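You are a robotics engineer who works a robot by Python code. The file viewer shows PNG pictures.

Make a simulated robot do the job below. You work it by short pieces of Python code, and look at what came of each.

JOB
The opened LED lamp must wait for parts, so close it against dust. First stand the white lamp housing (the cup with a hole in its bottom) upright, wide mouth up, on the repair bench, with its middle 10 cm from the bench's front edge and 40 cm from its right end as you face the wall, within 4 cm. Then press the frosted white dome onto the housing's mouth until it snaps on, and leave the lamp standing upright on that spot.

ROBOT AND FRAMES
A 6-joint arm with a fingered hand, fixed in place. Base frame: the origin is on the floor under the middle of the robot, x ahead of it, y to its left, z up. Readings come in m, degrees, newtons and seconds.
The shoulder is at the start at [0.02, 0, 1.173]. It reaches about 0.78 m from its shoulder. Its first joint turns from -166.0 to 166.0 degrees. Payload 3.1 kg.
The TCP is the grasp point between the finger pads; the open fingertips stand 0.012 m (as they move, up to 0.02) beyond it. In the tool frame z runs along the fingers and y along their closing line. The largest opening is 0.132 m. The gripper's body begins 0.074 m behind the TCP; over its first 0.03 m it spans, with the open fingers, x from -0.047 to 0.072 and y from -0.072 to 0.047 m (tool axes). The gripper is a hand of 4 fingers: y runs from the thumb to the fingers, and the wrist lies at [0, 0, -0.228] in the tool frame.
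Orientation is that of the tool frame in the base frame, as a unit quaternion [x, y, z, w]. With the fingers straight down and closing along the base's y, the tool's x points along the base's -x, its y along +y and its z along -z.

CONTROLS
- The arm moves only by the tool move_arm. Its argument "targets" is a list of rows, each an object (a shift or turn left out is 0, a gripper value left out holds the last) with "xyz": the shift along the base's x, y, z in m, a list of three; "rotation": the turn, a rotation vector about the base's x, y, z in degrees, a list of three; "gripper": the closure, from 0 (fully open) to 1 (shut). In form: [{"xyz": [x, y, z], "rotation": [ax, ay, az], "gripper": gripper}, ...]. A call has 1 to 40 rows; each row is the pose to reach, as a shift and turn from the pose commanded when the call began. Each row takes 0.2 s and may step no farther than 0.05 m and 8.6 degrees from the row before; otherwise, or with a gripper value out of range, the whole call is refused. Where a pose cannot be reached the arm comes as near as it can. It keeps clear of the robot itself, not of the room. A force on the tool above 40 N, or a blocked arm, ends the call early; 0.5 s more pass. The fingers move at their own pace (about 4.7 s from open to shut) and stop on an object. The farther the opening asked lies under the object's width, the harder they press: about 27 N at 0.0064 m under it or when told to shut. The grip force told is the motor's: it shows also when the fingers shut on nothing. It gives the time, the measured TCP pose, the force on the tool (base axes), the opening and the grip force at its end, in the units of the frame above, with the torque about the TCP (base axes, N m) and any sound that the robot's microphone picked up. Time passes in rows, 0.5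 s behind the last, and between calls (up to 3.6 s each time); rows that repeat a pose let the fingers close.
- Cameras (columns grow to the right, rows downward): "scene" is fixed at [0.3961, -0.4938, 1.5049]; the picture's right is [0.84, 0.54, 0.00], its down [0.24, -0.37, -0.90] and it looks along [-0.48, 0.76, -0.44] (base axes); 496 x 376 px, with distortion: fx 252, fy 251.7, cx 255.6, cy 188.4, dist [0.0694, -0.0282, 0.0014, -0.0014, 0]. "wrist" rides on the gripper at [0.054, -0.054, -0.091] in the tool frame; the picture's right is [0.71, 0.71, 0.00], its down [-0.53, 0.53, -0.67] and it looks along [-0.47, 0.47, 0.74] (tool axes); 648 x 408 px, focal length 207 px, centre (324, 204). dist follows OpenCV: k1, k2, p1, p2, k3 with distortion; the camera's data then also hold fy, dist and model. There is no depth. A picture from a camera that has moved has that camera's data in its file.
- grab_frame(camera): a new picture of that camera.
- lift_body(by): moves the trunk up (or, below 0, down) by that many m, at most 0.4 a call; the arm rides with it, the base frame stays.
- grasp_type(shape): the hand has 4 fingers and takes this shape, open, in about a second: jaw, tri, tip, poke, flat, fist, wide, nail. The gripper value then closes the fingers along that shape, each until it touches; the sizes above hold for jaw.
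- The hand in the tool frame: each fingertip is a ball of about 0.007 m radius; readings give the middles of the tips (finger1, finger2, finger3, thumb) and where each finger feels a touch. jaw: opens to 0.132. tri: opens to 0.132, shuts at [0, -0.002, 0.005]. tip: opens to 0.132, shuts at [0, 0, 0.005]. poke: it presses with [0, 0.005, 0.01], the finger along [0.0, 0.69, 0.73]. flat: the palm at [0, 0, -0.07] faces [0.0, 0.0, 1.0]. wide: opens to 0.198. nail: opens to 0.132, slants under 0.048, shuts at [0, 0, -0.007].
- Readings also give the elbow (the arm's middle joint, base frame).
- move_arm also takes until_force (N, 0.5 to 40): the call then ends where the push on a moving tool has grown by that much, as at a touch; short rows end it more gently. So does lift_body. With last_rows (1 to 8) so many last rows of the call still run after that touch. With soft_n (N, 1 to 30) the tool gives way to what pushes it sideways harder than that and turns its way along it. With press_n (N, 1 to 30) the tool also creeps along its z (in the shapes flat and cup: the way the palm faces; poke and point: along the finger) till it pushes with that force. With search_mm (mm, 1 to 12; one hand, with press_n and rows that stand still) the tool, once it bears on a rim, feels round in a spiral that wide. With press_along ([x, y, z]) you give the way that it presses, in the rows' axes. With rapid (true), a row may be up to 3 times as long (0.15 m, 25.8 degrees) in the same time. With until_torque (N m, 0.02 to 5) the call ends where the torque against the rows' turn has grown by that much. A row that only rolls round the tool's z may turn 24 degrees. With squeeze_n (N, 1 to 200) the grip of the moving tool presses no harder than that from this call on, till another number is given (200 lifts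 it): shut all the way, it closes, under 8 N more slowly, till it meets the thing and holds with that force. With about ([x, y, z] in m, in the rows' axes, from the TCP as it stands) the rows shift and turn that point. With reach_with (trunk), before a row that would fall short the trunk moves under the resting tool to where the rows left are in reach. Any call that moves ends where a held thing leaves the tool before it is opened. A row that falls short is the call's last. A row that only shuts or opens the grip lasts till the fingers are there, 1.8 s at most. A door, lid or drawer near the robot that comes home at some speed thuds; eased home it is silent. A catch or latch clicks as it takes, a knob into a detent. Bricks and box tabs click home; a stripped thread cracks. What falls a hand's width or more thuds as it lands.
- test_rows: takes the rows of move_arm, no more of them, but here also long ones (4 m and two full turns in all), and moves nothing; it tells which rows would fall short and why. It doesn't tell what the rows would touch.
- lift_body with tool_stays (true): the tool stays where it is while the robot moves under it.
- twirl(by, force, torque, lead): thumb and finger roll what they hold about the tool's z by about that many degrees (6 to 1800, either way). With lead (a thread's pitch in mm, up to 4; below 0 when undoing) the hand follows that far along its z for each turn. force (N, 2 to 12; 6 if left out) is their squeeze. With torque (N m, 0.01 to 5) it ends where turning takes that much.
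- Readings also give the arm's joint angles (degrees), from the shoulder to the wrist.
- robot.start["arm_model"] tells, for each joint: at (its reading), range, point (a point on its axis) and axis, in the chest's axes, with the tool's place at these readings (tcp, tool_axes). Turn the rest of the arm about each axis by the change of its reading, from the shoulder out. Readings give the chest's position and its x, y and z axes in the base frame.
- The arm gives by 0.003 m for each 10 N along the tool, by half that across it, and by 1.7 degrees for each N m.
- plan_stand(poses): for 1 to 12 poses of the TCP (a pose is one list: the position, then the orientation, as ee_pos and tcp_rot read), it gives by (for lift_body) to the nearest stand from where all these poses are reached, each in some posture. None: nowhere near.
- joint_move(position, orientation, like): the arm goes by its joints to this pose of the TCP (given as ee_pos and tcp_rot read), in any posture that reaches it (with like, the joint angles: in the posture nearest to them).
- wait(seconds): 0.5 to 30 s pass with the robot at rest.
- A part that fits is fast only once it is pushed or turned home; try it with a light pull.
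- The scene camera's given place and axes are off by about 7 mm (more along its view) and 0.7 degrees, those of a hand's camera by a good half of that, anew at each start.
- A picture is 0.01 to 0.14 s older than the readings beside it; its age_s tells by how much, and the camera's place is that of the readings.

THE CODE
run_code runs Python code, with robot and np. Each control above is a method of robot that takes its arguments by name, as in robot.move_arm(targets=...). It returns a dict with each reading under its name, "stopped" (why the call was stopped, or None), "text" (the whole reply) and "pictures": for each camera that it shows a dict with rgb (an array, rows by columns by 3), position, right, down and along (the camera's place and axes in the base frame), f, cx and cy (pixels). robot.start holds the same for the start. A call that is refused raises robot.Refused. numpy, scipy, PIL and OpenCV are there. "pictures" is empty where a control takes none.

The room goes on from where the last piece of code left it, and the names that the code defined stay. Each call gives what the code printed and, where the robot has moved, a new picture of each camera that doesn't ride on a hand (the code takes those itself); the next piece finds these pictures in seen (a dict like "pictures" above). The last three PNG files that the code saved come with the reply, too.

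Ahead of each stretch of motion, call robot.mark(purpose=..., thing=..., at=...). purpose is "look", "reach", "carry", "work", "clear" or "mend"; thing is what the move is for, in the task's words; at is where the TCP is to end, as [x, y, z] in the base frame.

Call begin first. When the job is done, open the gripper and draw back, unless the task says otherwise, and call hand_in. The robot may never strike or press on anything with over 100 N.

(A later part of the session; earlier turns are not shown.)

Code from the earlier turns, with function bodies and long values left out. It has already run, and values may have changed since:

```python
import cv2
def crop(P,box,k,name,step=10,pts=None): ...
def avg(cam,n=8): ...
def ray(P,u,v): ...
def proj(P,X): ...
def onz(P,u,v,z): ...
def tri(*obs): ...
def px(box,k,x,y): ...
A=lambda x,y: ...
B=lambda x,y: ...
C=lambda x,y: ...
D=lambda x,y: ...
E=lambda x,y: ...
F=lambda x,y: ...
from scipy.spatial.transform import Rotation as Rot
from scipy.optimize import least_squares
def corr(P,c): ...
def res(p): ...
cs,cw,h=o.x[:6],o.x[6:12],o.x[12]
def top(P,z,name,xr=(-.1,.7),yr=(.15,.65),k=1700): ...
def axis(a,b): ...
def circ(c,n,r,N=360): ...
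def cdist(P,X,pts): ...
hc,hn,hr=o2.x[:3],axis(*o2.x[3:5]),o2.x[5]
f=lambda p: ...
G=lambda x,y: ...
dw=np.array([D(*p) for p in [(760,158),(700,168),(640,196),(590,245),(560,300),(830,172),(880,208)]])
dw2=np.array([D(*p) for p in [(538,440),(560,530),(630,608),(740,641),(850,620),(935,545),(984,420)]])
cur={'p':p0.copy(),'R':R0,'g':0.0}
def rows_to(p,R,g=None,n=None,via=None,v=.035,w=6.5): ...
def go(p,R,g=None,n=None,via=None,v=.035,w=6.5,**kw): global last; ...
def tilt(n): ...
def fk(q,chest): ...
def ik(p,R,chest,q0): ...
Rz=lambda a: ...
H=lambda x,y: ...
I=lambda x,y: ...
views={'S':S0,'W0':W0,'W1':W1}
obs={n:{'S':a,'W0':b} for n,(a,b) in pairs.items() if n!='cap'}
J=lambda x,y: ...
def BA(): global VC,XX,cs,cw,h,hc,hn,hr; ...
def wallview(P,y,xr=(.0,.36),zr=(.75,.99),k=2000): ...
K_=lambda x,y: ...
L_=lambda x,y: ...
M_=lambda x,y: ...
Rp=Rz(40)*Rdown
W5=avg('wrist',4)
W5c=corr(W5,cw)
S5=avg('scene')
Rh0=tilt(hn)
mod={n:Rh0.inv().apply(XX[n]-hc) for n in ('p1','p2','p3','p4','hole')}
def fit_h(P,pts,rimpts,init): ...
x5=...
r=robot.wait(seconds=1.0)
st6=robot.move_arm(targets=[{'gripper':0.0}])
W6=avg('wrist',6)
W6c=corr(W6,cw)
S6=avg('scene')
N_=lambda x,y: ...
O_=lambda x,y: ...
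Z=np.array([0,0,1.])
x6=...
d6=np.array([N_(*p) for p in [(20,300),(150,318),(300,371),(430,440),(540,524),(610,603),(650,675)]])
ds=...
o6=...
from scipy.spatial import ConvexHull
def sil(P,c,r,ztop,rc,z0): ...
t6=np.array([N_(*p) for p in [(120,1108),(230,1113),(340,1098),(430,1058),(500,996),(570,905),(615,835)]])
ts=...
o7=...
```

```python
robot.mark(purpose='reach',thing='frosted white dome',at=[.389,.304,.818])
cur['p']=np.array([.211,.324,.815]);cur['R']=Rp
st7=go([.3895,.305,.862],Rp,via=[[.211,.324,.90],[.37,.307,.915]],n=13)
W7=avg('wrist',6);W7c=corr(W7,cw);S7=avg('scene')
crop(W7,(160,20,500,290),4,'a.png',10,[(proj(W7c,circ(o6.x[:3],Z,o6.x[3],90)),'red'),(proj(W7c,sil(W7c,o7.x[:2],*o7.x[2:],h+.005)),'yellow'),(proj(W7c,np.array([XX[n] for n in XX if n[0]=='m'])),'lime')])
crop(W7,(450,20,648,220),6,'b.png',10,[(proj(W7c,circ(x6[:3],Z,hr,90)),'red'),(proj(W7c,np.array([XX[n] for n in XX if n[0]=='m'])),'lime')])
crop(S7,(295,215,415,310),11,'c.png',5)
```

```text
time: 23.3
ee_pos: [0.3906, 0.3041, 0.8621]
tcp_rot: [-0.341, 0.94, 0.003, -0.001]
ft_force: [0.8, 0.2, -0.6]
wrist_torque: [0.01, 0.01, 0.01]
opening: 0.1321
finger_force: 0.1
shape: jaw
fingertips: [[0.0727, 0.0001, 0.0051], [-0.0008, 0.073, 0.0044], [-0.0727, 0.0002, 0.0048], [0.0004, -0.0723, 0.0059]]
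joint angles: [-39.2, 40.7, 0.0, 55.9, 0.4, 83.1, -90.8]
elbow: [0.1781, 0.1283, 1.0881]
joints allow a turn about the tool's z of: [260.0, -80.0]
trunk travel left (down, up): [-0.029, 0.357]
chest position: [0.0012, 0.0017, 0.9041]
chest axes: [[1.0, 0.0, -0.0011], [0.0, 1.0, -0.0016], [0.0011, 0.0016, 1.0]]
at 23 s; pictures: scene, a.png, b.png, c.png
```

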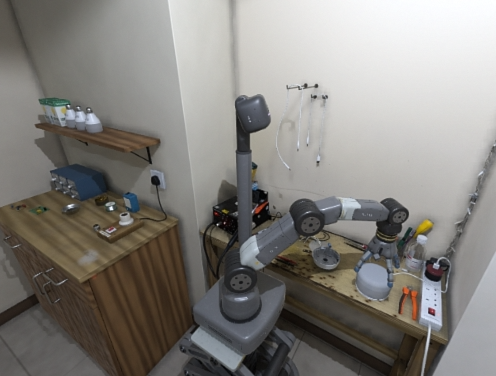

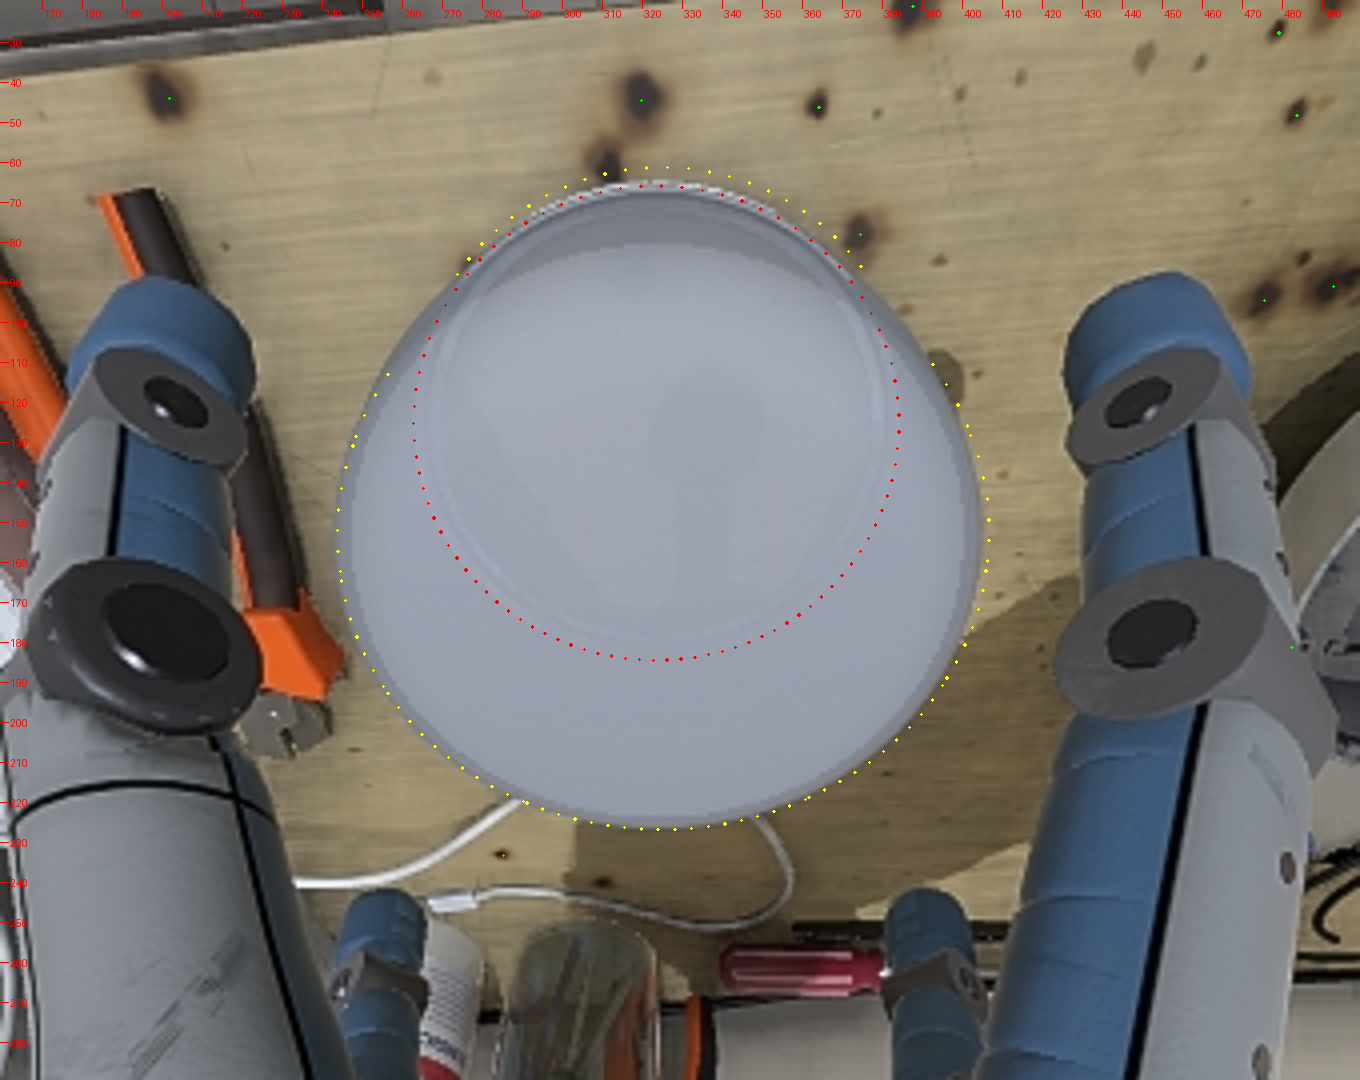

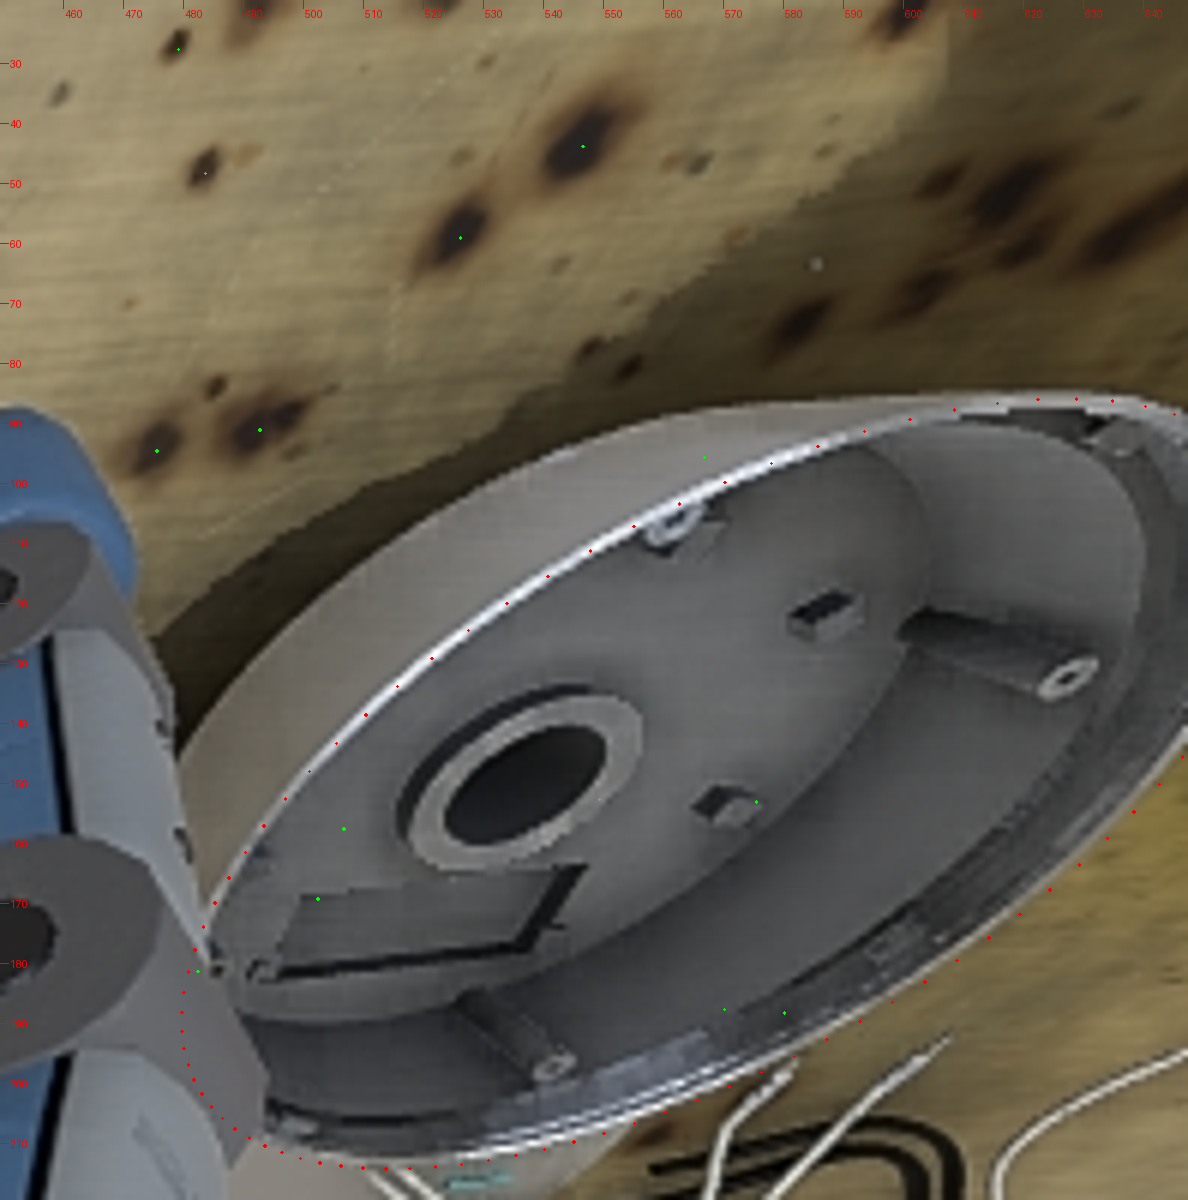

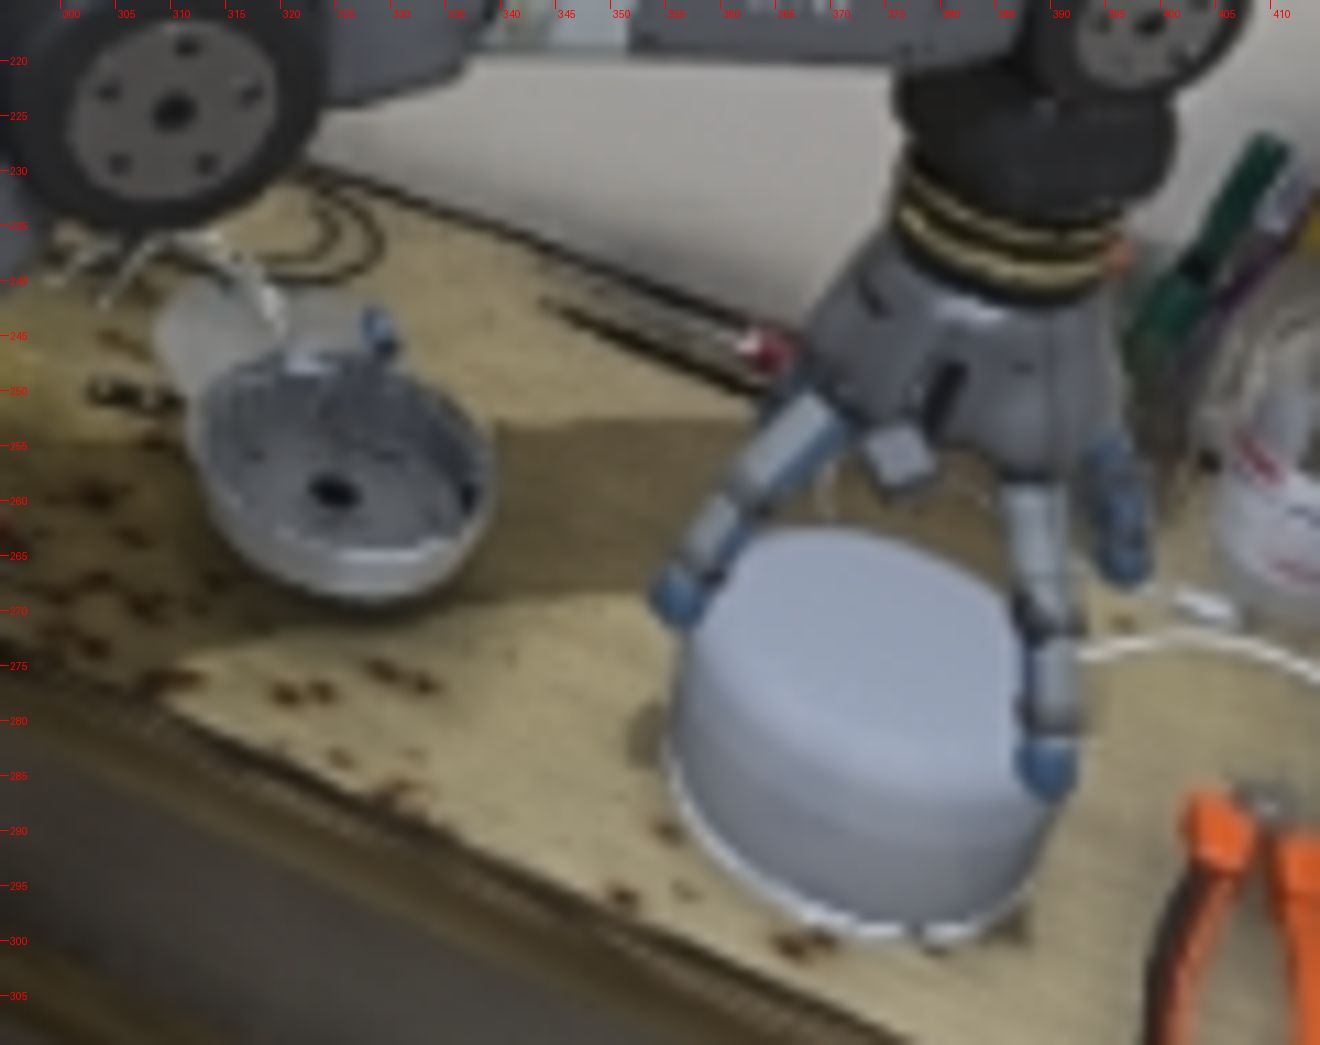

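```python
r=go([.3885,.305,.819],Rp,n=7,until_force=6)
W8a=avg('wrist',4)
if not r['stopped']:
    st8=robot.move_arm(targets=[{'gripper':1.0}],squeeze_n=18);cur['g']=1.0;print(st8['text'])
W8=avg('wrist',6);W8c=corr(W8,cw)
crop(W8,(160,20,500,320),4,'a.png',10,[(proj(W8c,circ(o6.x[:3],Z,o6.x[3],90)),'red'),(proj(W8c,sil(W8c,o7.x[:2],*o7.x[2:],h+.005)),'yellow'),(proj(W8c,np.array([XX[n] for n in XX if n[0]=='m'])),'lime')])
crop(W8a,(160,20,500,320),4,'b.png',10)
```

```text
time: 25.7
ee_pos: [0.3897, 0.3048, 0.8195]
tcp_rot: [-0.341, 0.94, 0.003, -0.001]
ft_force: [-0.6, 0.8, 0.4]
wrist_torque: [0.0, 0.0, 0.01]
opening: 0.1321
finger_force: 0.0
shape: jaw
fingertips: [[0.0727, 0.0001, 0.0051], [-0.0008, 0.073, 0.0044], [-0.0727, 0.0002, 0.0048], [0.0004, -0.0723, 0.0059]]
joint angles: [-39.2, 41.3, 0.0, 64.1, 0.4, 74.3, -90.8]
elbow: [0.1818, 0.1289, 1.0887]
joints allow a turn about the tool's z of: [260.0, -80.0]
trunk travel left (down, up): [-0.029, 0.357]
chest position: [0.0012, 0.0017, 0.9041]
chest axes: [[1.0, 0.0, -0.0011], [0.0, 1.0, -0.0015], [0.0011, 0.0015, 1.0]]
time: 27.5
ee_pos: [0.3897, 0.305, 0.8191]
tcp_rot: [-0.341, 0.94, 0.003, -0.001]
ft_force: [0.2, -0.2, 1.2]
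mean force: [0.01, 0.05, -0.2]
wrist_torque: [-0.01, 0.01, 0.0]
opening: 0.1084
finger_force: 18.0
shape: jaw
fingertips: [[0.059, 0.0007, 0.0055], [0.0003, 0.0594, 0.0049], [-0.0593, 0.0003, 0.0062], [-0.0004, -0.0598, 0.0058]]
touch: [[0.0565, -0.0002, 0.0048], [0.0001, 0.0564, 0.0051], [-0.0567, 0.0001, 0.0052], [0.0, -0.0557, 0.0021]]
joint angles: [-39.2, 41.4, 0.0, 64.2, 0.4, 74.2, -90.8]
elbow: [0.1818, 0.1289, 1.0887]
joints allow a turn about the tool's z of: [260.0, -80.0]
trunk travel left (down, up): [-0.029, 0.357]
chest position: [0.0012, 0.0017, 0.9041]
chest axes: [[1.0, 0.0, -0.0011], [0.0, 1.0, -0.0016], [0.0011, 0.0016, 1.0]]
at 28 s; pictures: scene, a.png, b.png
```

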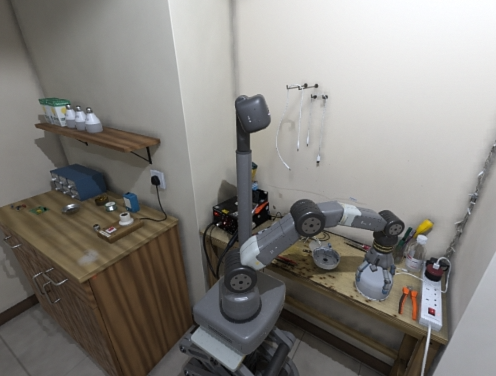

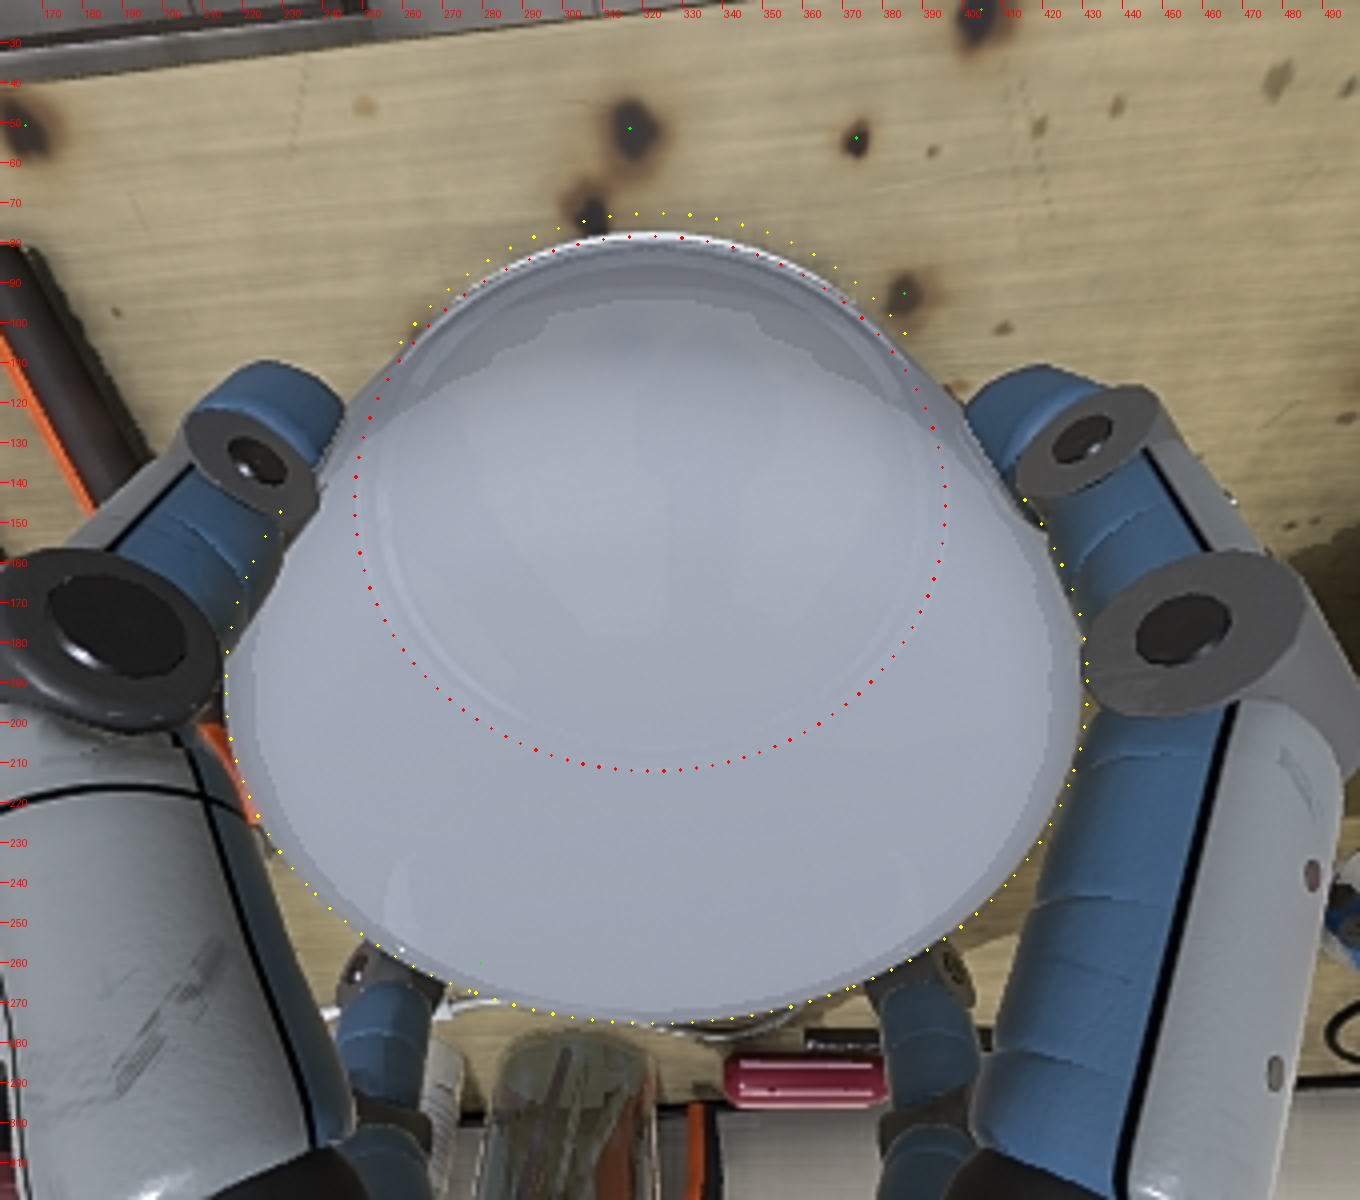

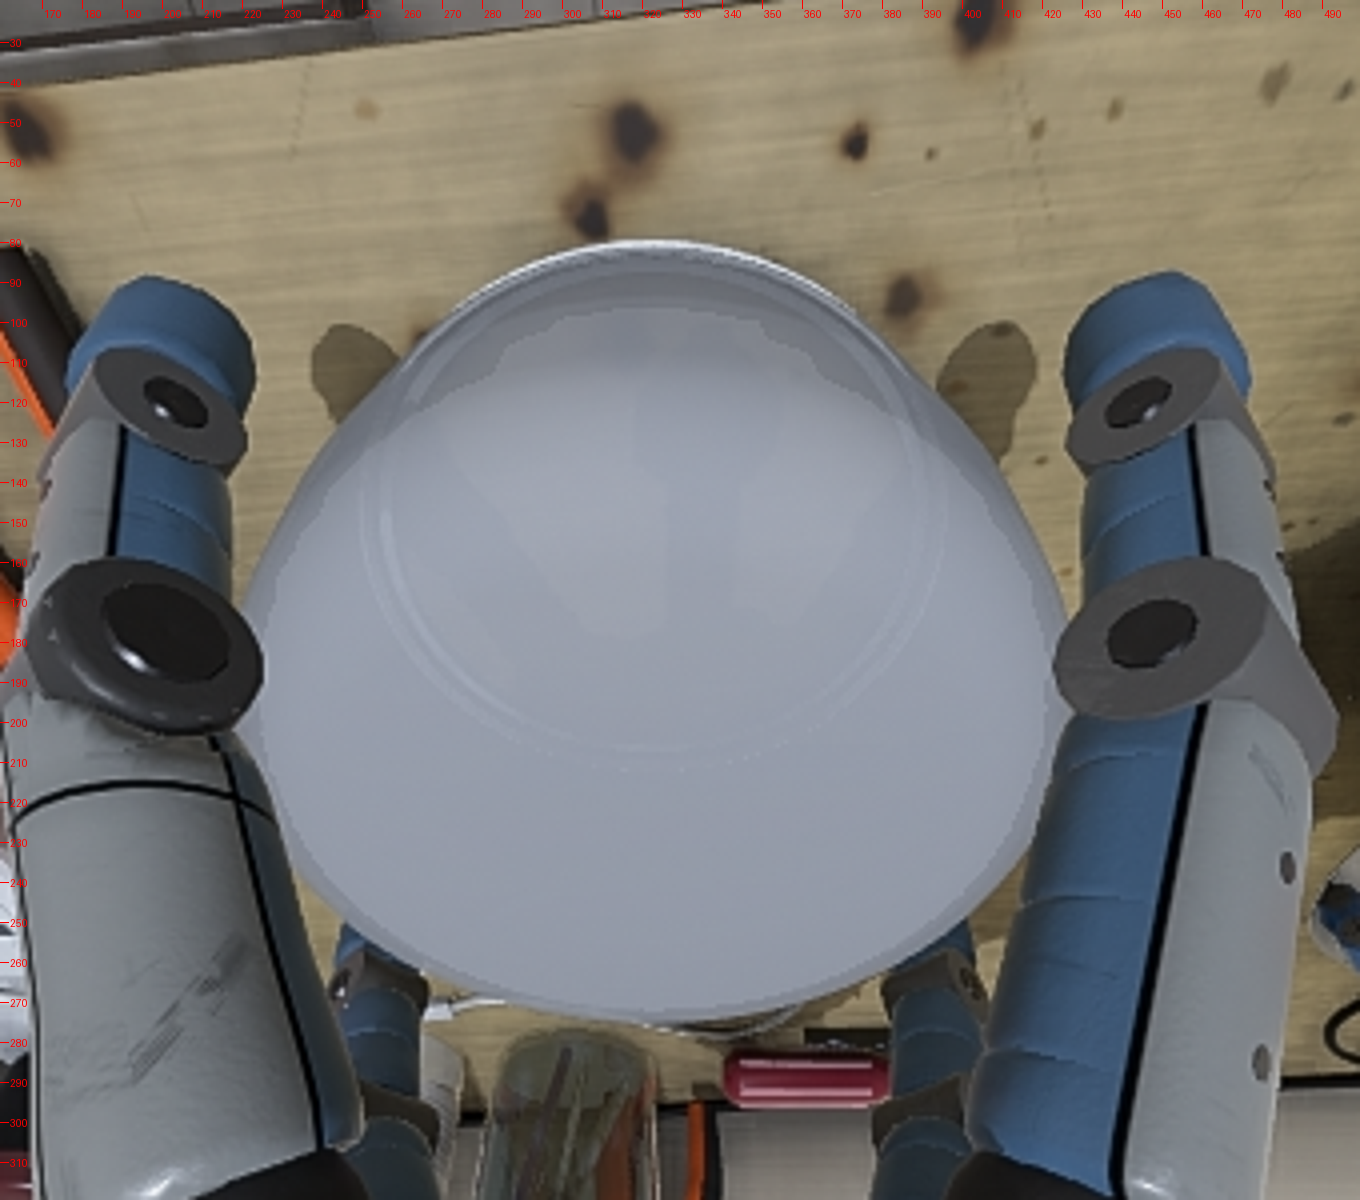

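```python
robot.mark(purpose='carry',thing='frosted white dome',at=[.211,.323,.874])
st9=go([.211,.324,.887],Rp,via=[[.3885,.305,.93],[.235,.321,.925]],n=14)
W9=avg('wrist',12);W9c=corr(W9,cw);S9=avg('scene')
crop(W9,(160,20,500,320),4,'a.png',10,[(proj(W9c,circ(x6[:3],Z,hr,90)),'red'),(proj(W9c,np.array([XX[n] for n in XX if n[0]=='m'])),'lime')])
def enh(P,gain=9,s=6):
    g=P['rgb'].astype(np.float32).mean(2);e=np.clip(128+gain*(g-cv2.GaussianBlur(g,(0,0),s)),0,255).astype(np.uint8)
    return {'rgb':np.dstack([e]*3)}
crop(enh(W9),(230,60,420,230),7,'b.png',10,[(proj(W9c,circ(x6[:3],Z,hr,60)),'red'),(proj(W9c,np.array([x6[:3]+Rot.from_rotvec(x6[3:]).apply(mod[k]) for k in mod])),'lime')])
crop(S9,(295,205,365,280),14,'c.png',5)
```

```text
time: 30.8
ee_pos: [0.2123, 0.3215, 0.8882]
tcp_rot: [-0.341, 0.94, 0.004, 0.0]
ft_force: [-0.7, 0.9, -0.3]
wrist_torque: [0.02, 0.0, 0.03]
opening: 0.1082
finger_force: 17.8
shape: jaw
fingertips: [[0.059, 0.0007, 0.0055], [0.0003, 0.0594, 0.0049], [-0.0593, 0.0003, 0.0062], [-0.0004, -0.0598, 0.0058]]
touch: [[0.0558, -0.0005, 0.0058], [0.0002, 0.0562, 0.0046], [-0.0556, -0.0003, 0.0053], [0.0002, -0.0559, 0.0023]]
joint angles: [-59.0, 15.1, 0.0, 91.1, 0.3, 73.4, -71.0]
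elbow: [0.075, 0.0864, 1.1591]
joints allow a turn about the tool's z of: [240.0, -100.0]
trunk travel left (down, up): [-0.029, 0.357]
chest position: [0.0007, 0.0017, 0.9041]
chest axes: [[1.0, 0.0, -0.0006], [0.0, 1.0, -0.0015], [0.0006, 0.0015, 1.0]]
at 31 s; pictures: scene, a.png, b.png, c.png
```

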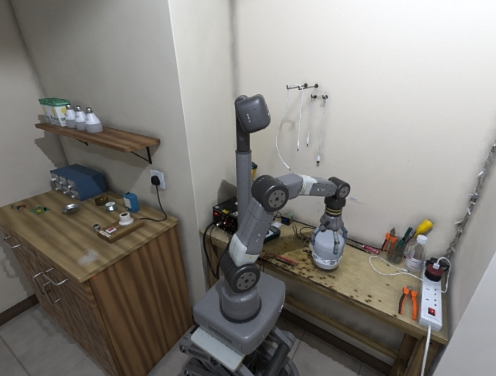

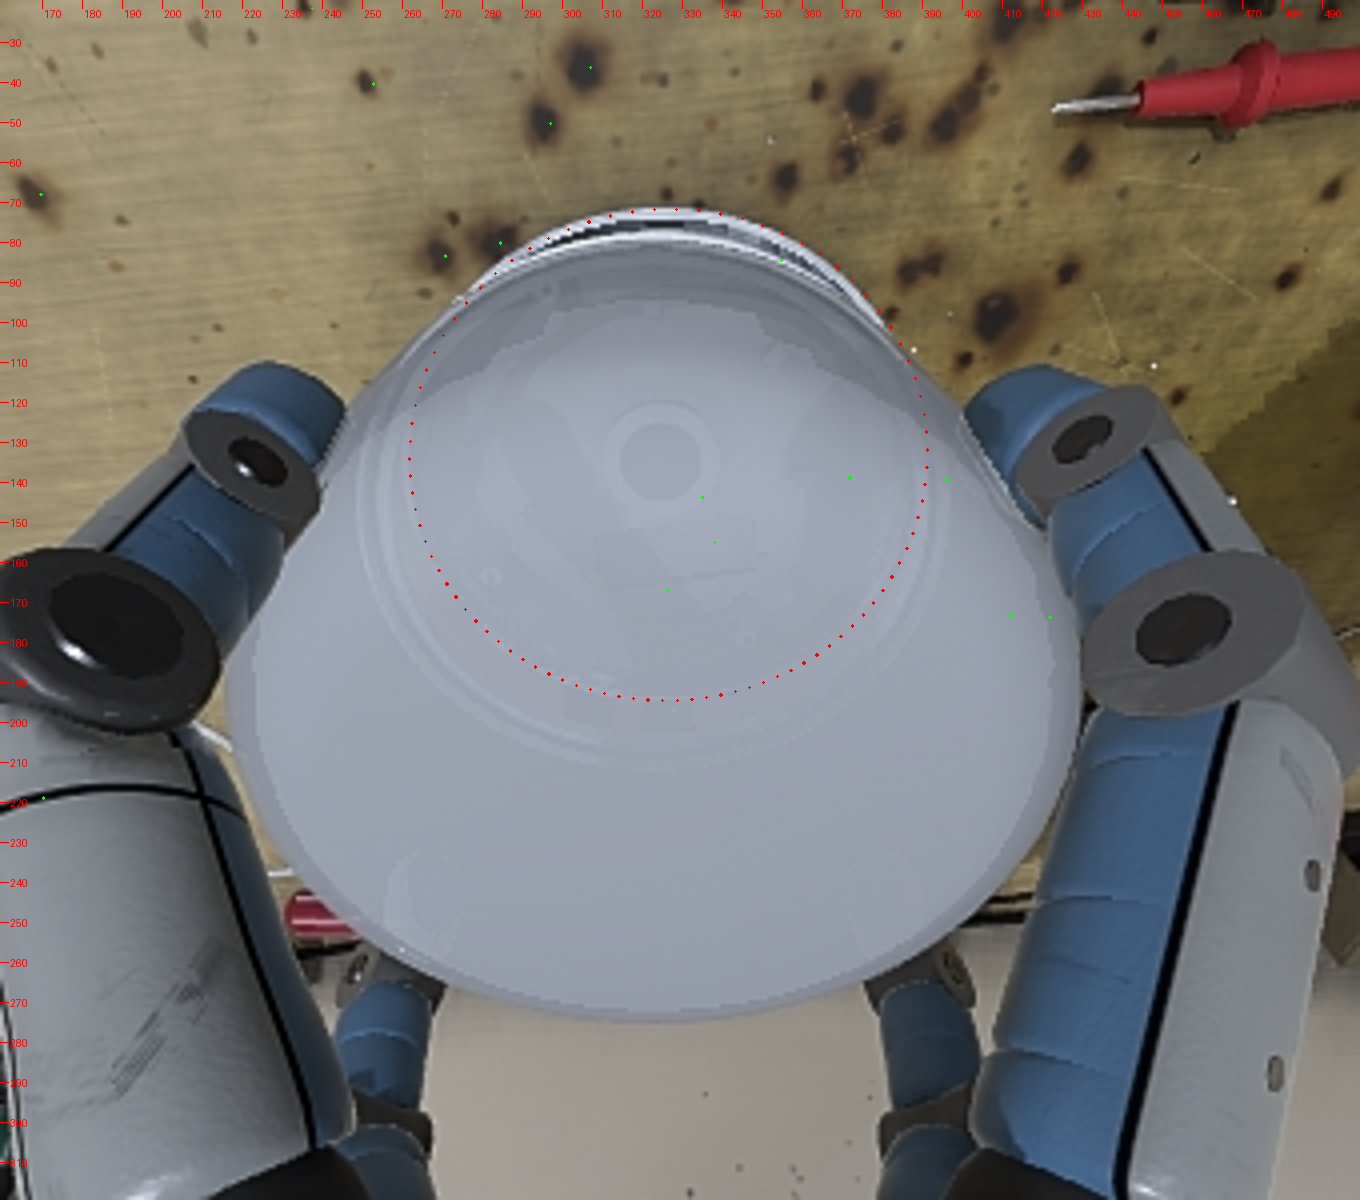

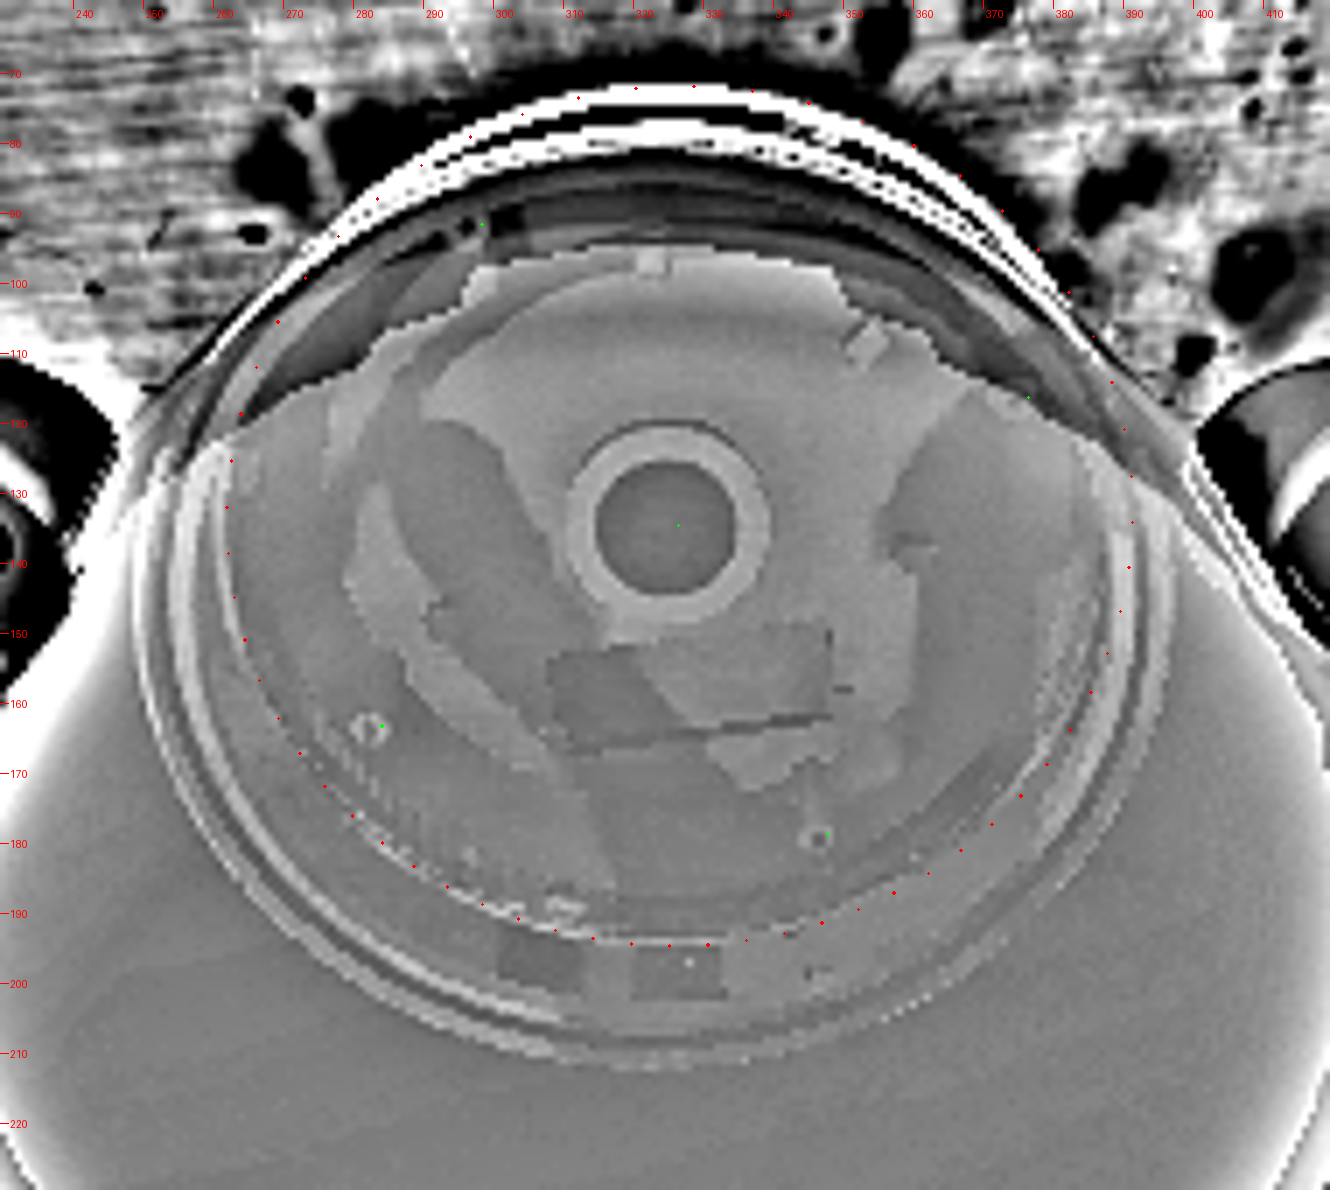

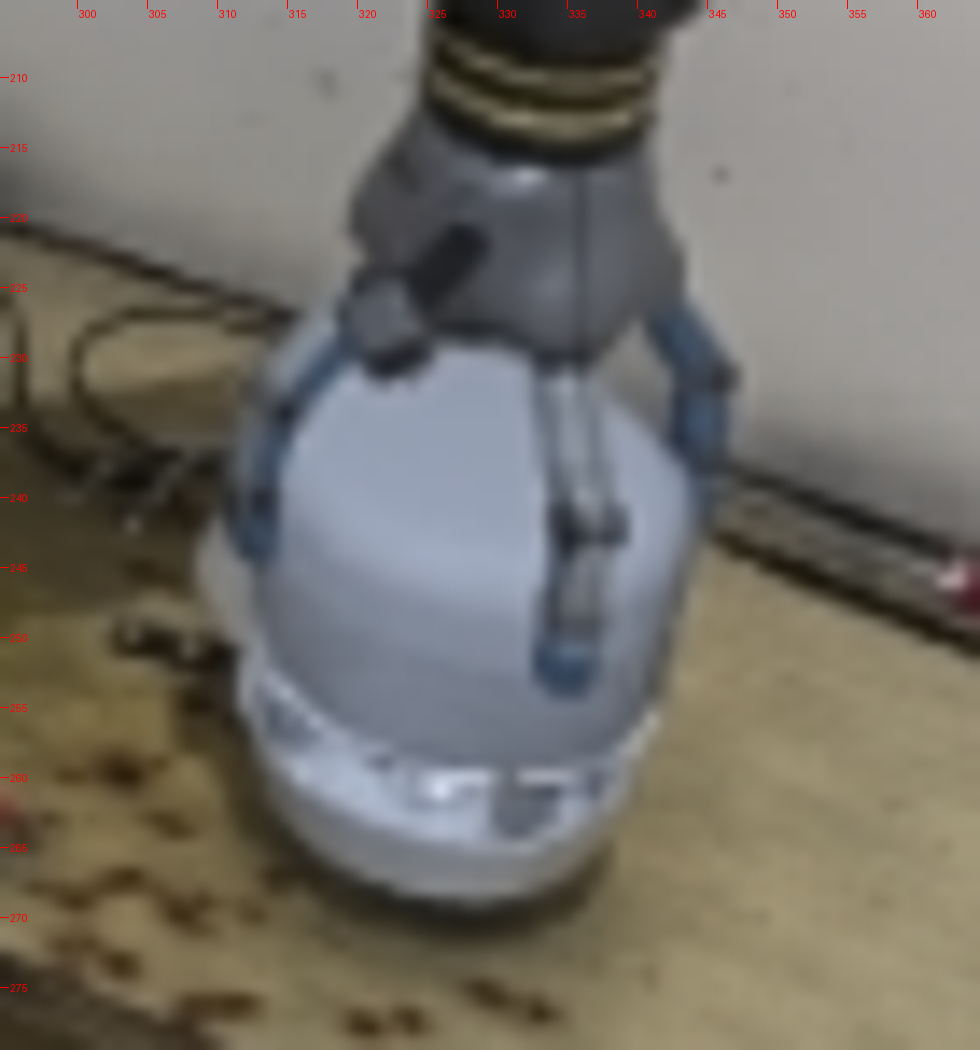

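```python
Q_=lambda x,y:px((230,60),7,x,y)
x9=fit_h(W9c,{'hole':Q_(665,528),'p4':Q_(368,729),'p3':Q_(817,838),'p1':Q_(468,227)},np.array([Q_(*p) for p in [(670,83),(550,103),(800,104),(940,172),(1050,282),(210,530),(233,650),(398,864),(540,928),(660,946),(1022,787)]]),x6)
dr=np.array([Q_(*p) for p in [(131,545),(139,670),(180,805),(290,950),(420,1025),(550,1063),(660,1071),(800,1056),(940,998),(1060,893),(1140,755),(1176,600),(670,120)]])
od=least_squares(lambda p:cdist(W9c,circ([p[0],p[1],.8372],Z,p[2]),dr),[.21,.32,.055],x_scale=.01);print(od.x,od.fun.round(1))
od2=least_squares(lambda p:cdist(W9c,circ([p[0],p[1],.8372],np.array([p[3],p[4],1]),p[2]),dr),[.21,.32,.055,0,0],x_scale=.01);print(od2.x,od2.fun.round(1))
di=np.array([Q_(*p) for p in [(178,560),(190,670),(240,810),(330,915),(440,982),(540,1014),(1122,580),(1105,700),(1060,800)]])
od3=least_squares(lambda p:cdist(W9c,circ([p[0],p[1],.8372],Z,p[2]),di),[.21,.32,.05],x_scale=.01);print(od3.x,od3.fun.round(1))
crop(enh(W9),(230,60,420,230),7,'b.png',10,[(proj(W9c,circ(x9[:3],Z,hr,60)),'red'),(proj(W9c,circ([*od.x[:2],.8372],Z,od.x[2],60)),'lime')])
```

```text
[ 0.2117  0.3214  0.8173 -0.0098 -0.0012  0.0512] axis [-0.0015  0.0098  1.    ] tilt 0.5662333485367939 rms 0.2354703953646471
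[0.2137 0.3236 0.057 ] [-0.2 -0.9 -0.   1.   0.2 -0.  -0.2  0.4  0.4 -0.3 -0.8  0.1  0.5]
[ 0.2133  0.3234  0.0568 -0.0169 -0.0137] [ 0.3 -0.6  0.   0.7 -0.1 -0.4 -0.5  0.3  0.5  0.  -0.5  0.2  0. ]
[0.2137 0.321  0.0509] [ 0.2 -0.7  0.1  0.4  0.2  0.   0.5 -0.1 -0.5]
at 31 s; pictures: b.png
```

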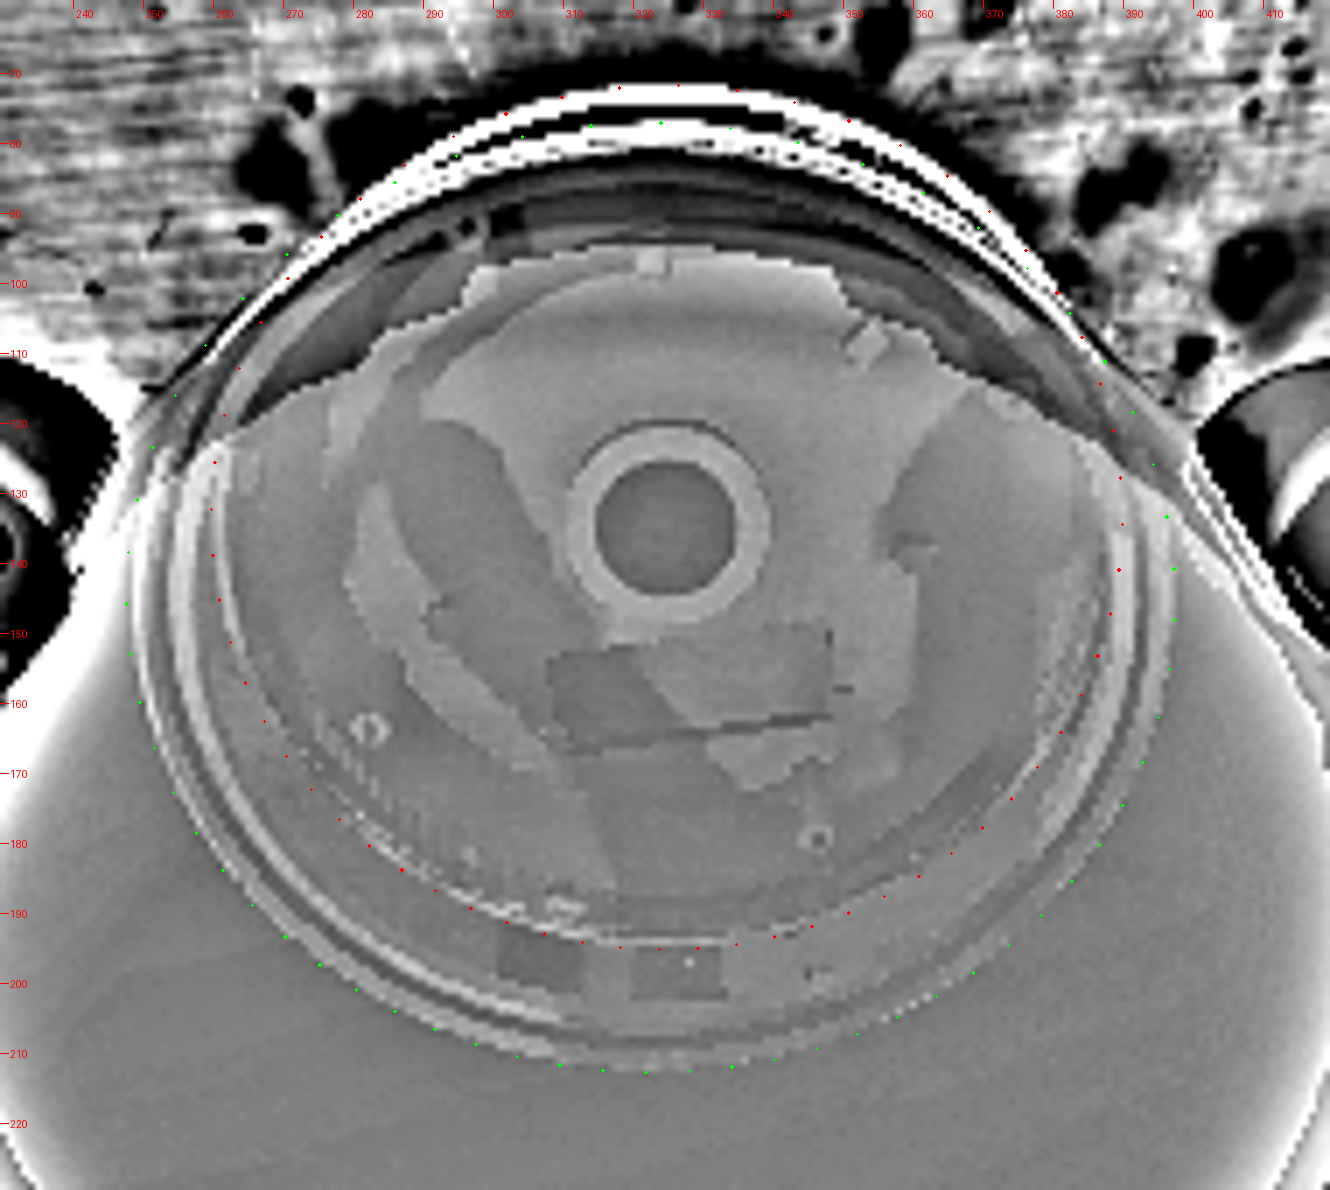

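```python
st10=go([.2092,.324,.876],Rp,n=4,until_force=3)
W10=avg('wrist',12);W10c=corr(W10,cw);S10=avg('scene')
crop(enh(W10),(230,60,420,230),7,'b.png',10,[(proj(W10c,circ(x9[:3],Z,hr,60)),'red'),(proj(W10c,np.array([x9[:3]+Rot.from_rotvec(x9[3:]).apply(mod[k]) for k in mod])),'lime')])
crop(W10,(255,60,395,125),10,'a.png',10)
crop(S10,(295,205,365,280),14,'c.png',5)
```

```text
time: 32.1
ee_pos: [0.2102, 0.3219, 0.8759]
tcp_rot: [-0.341, 0.94, 0.004, 0.0]
ft_force: [-1.5, 1.1, -0.1]
wrist_torque: [-0.04, -0.02, 0.04]
opening: 0.1082
finger_force: 18.0
shape: jaw
fingertips: [[0.059, 0.0007, 0.0055], [0.0003, 0.0594, 0.0049], [-0.0593, 0.0003, 0.0062], [-0.0004, -0.0598, 0.0058]]
touch: [[0.0558, -0.0004, 0.0052], [0.0003, 0.0566, 0.0046], [-0.056, 0.0, 0.0045], [0.0004, -0.057, 0.0018]]
joint angles: [-59.3, 15.4, 0.0, 93.0, 0.3, 71.2, -70.7]
elbow: [0.0735, 0.0887, 1.1621]
joints allow a turn about the tool's z of: [240.0, -100.0]
trunk travel left (down, up): [-0.029, 0.357]
chest position: [0.0007, 0.0017, 0.9041]
chest axes: [[1.0, 0.0, -0.0006], [0.0, 1.0, -0.0015], [0.0006, 0.0015, 1.0]]
at 32 s; pictures: scene, b.png, a.png, c.png
```

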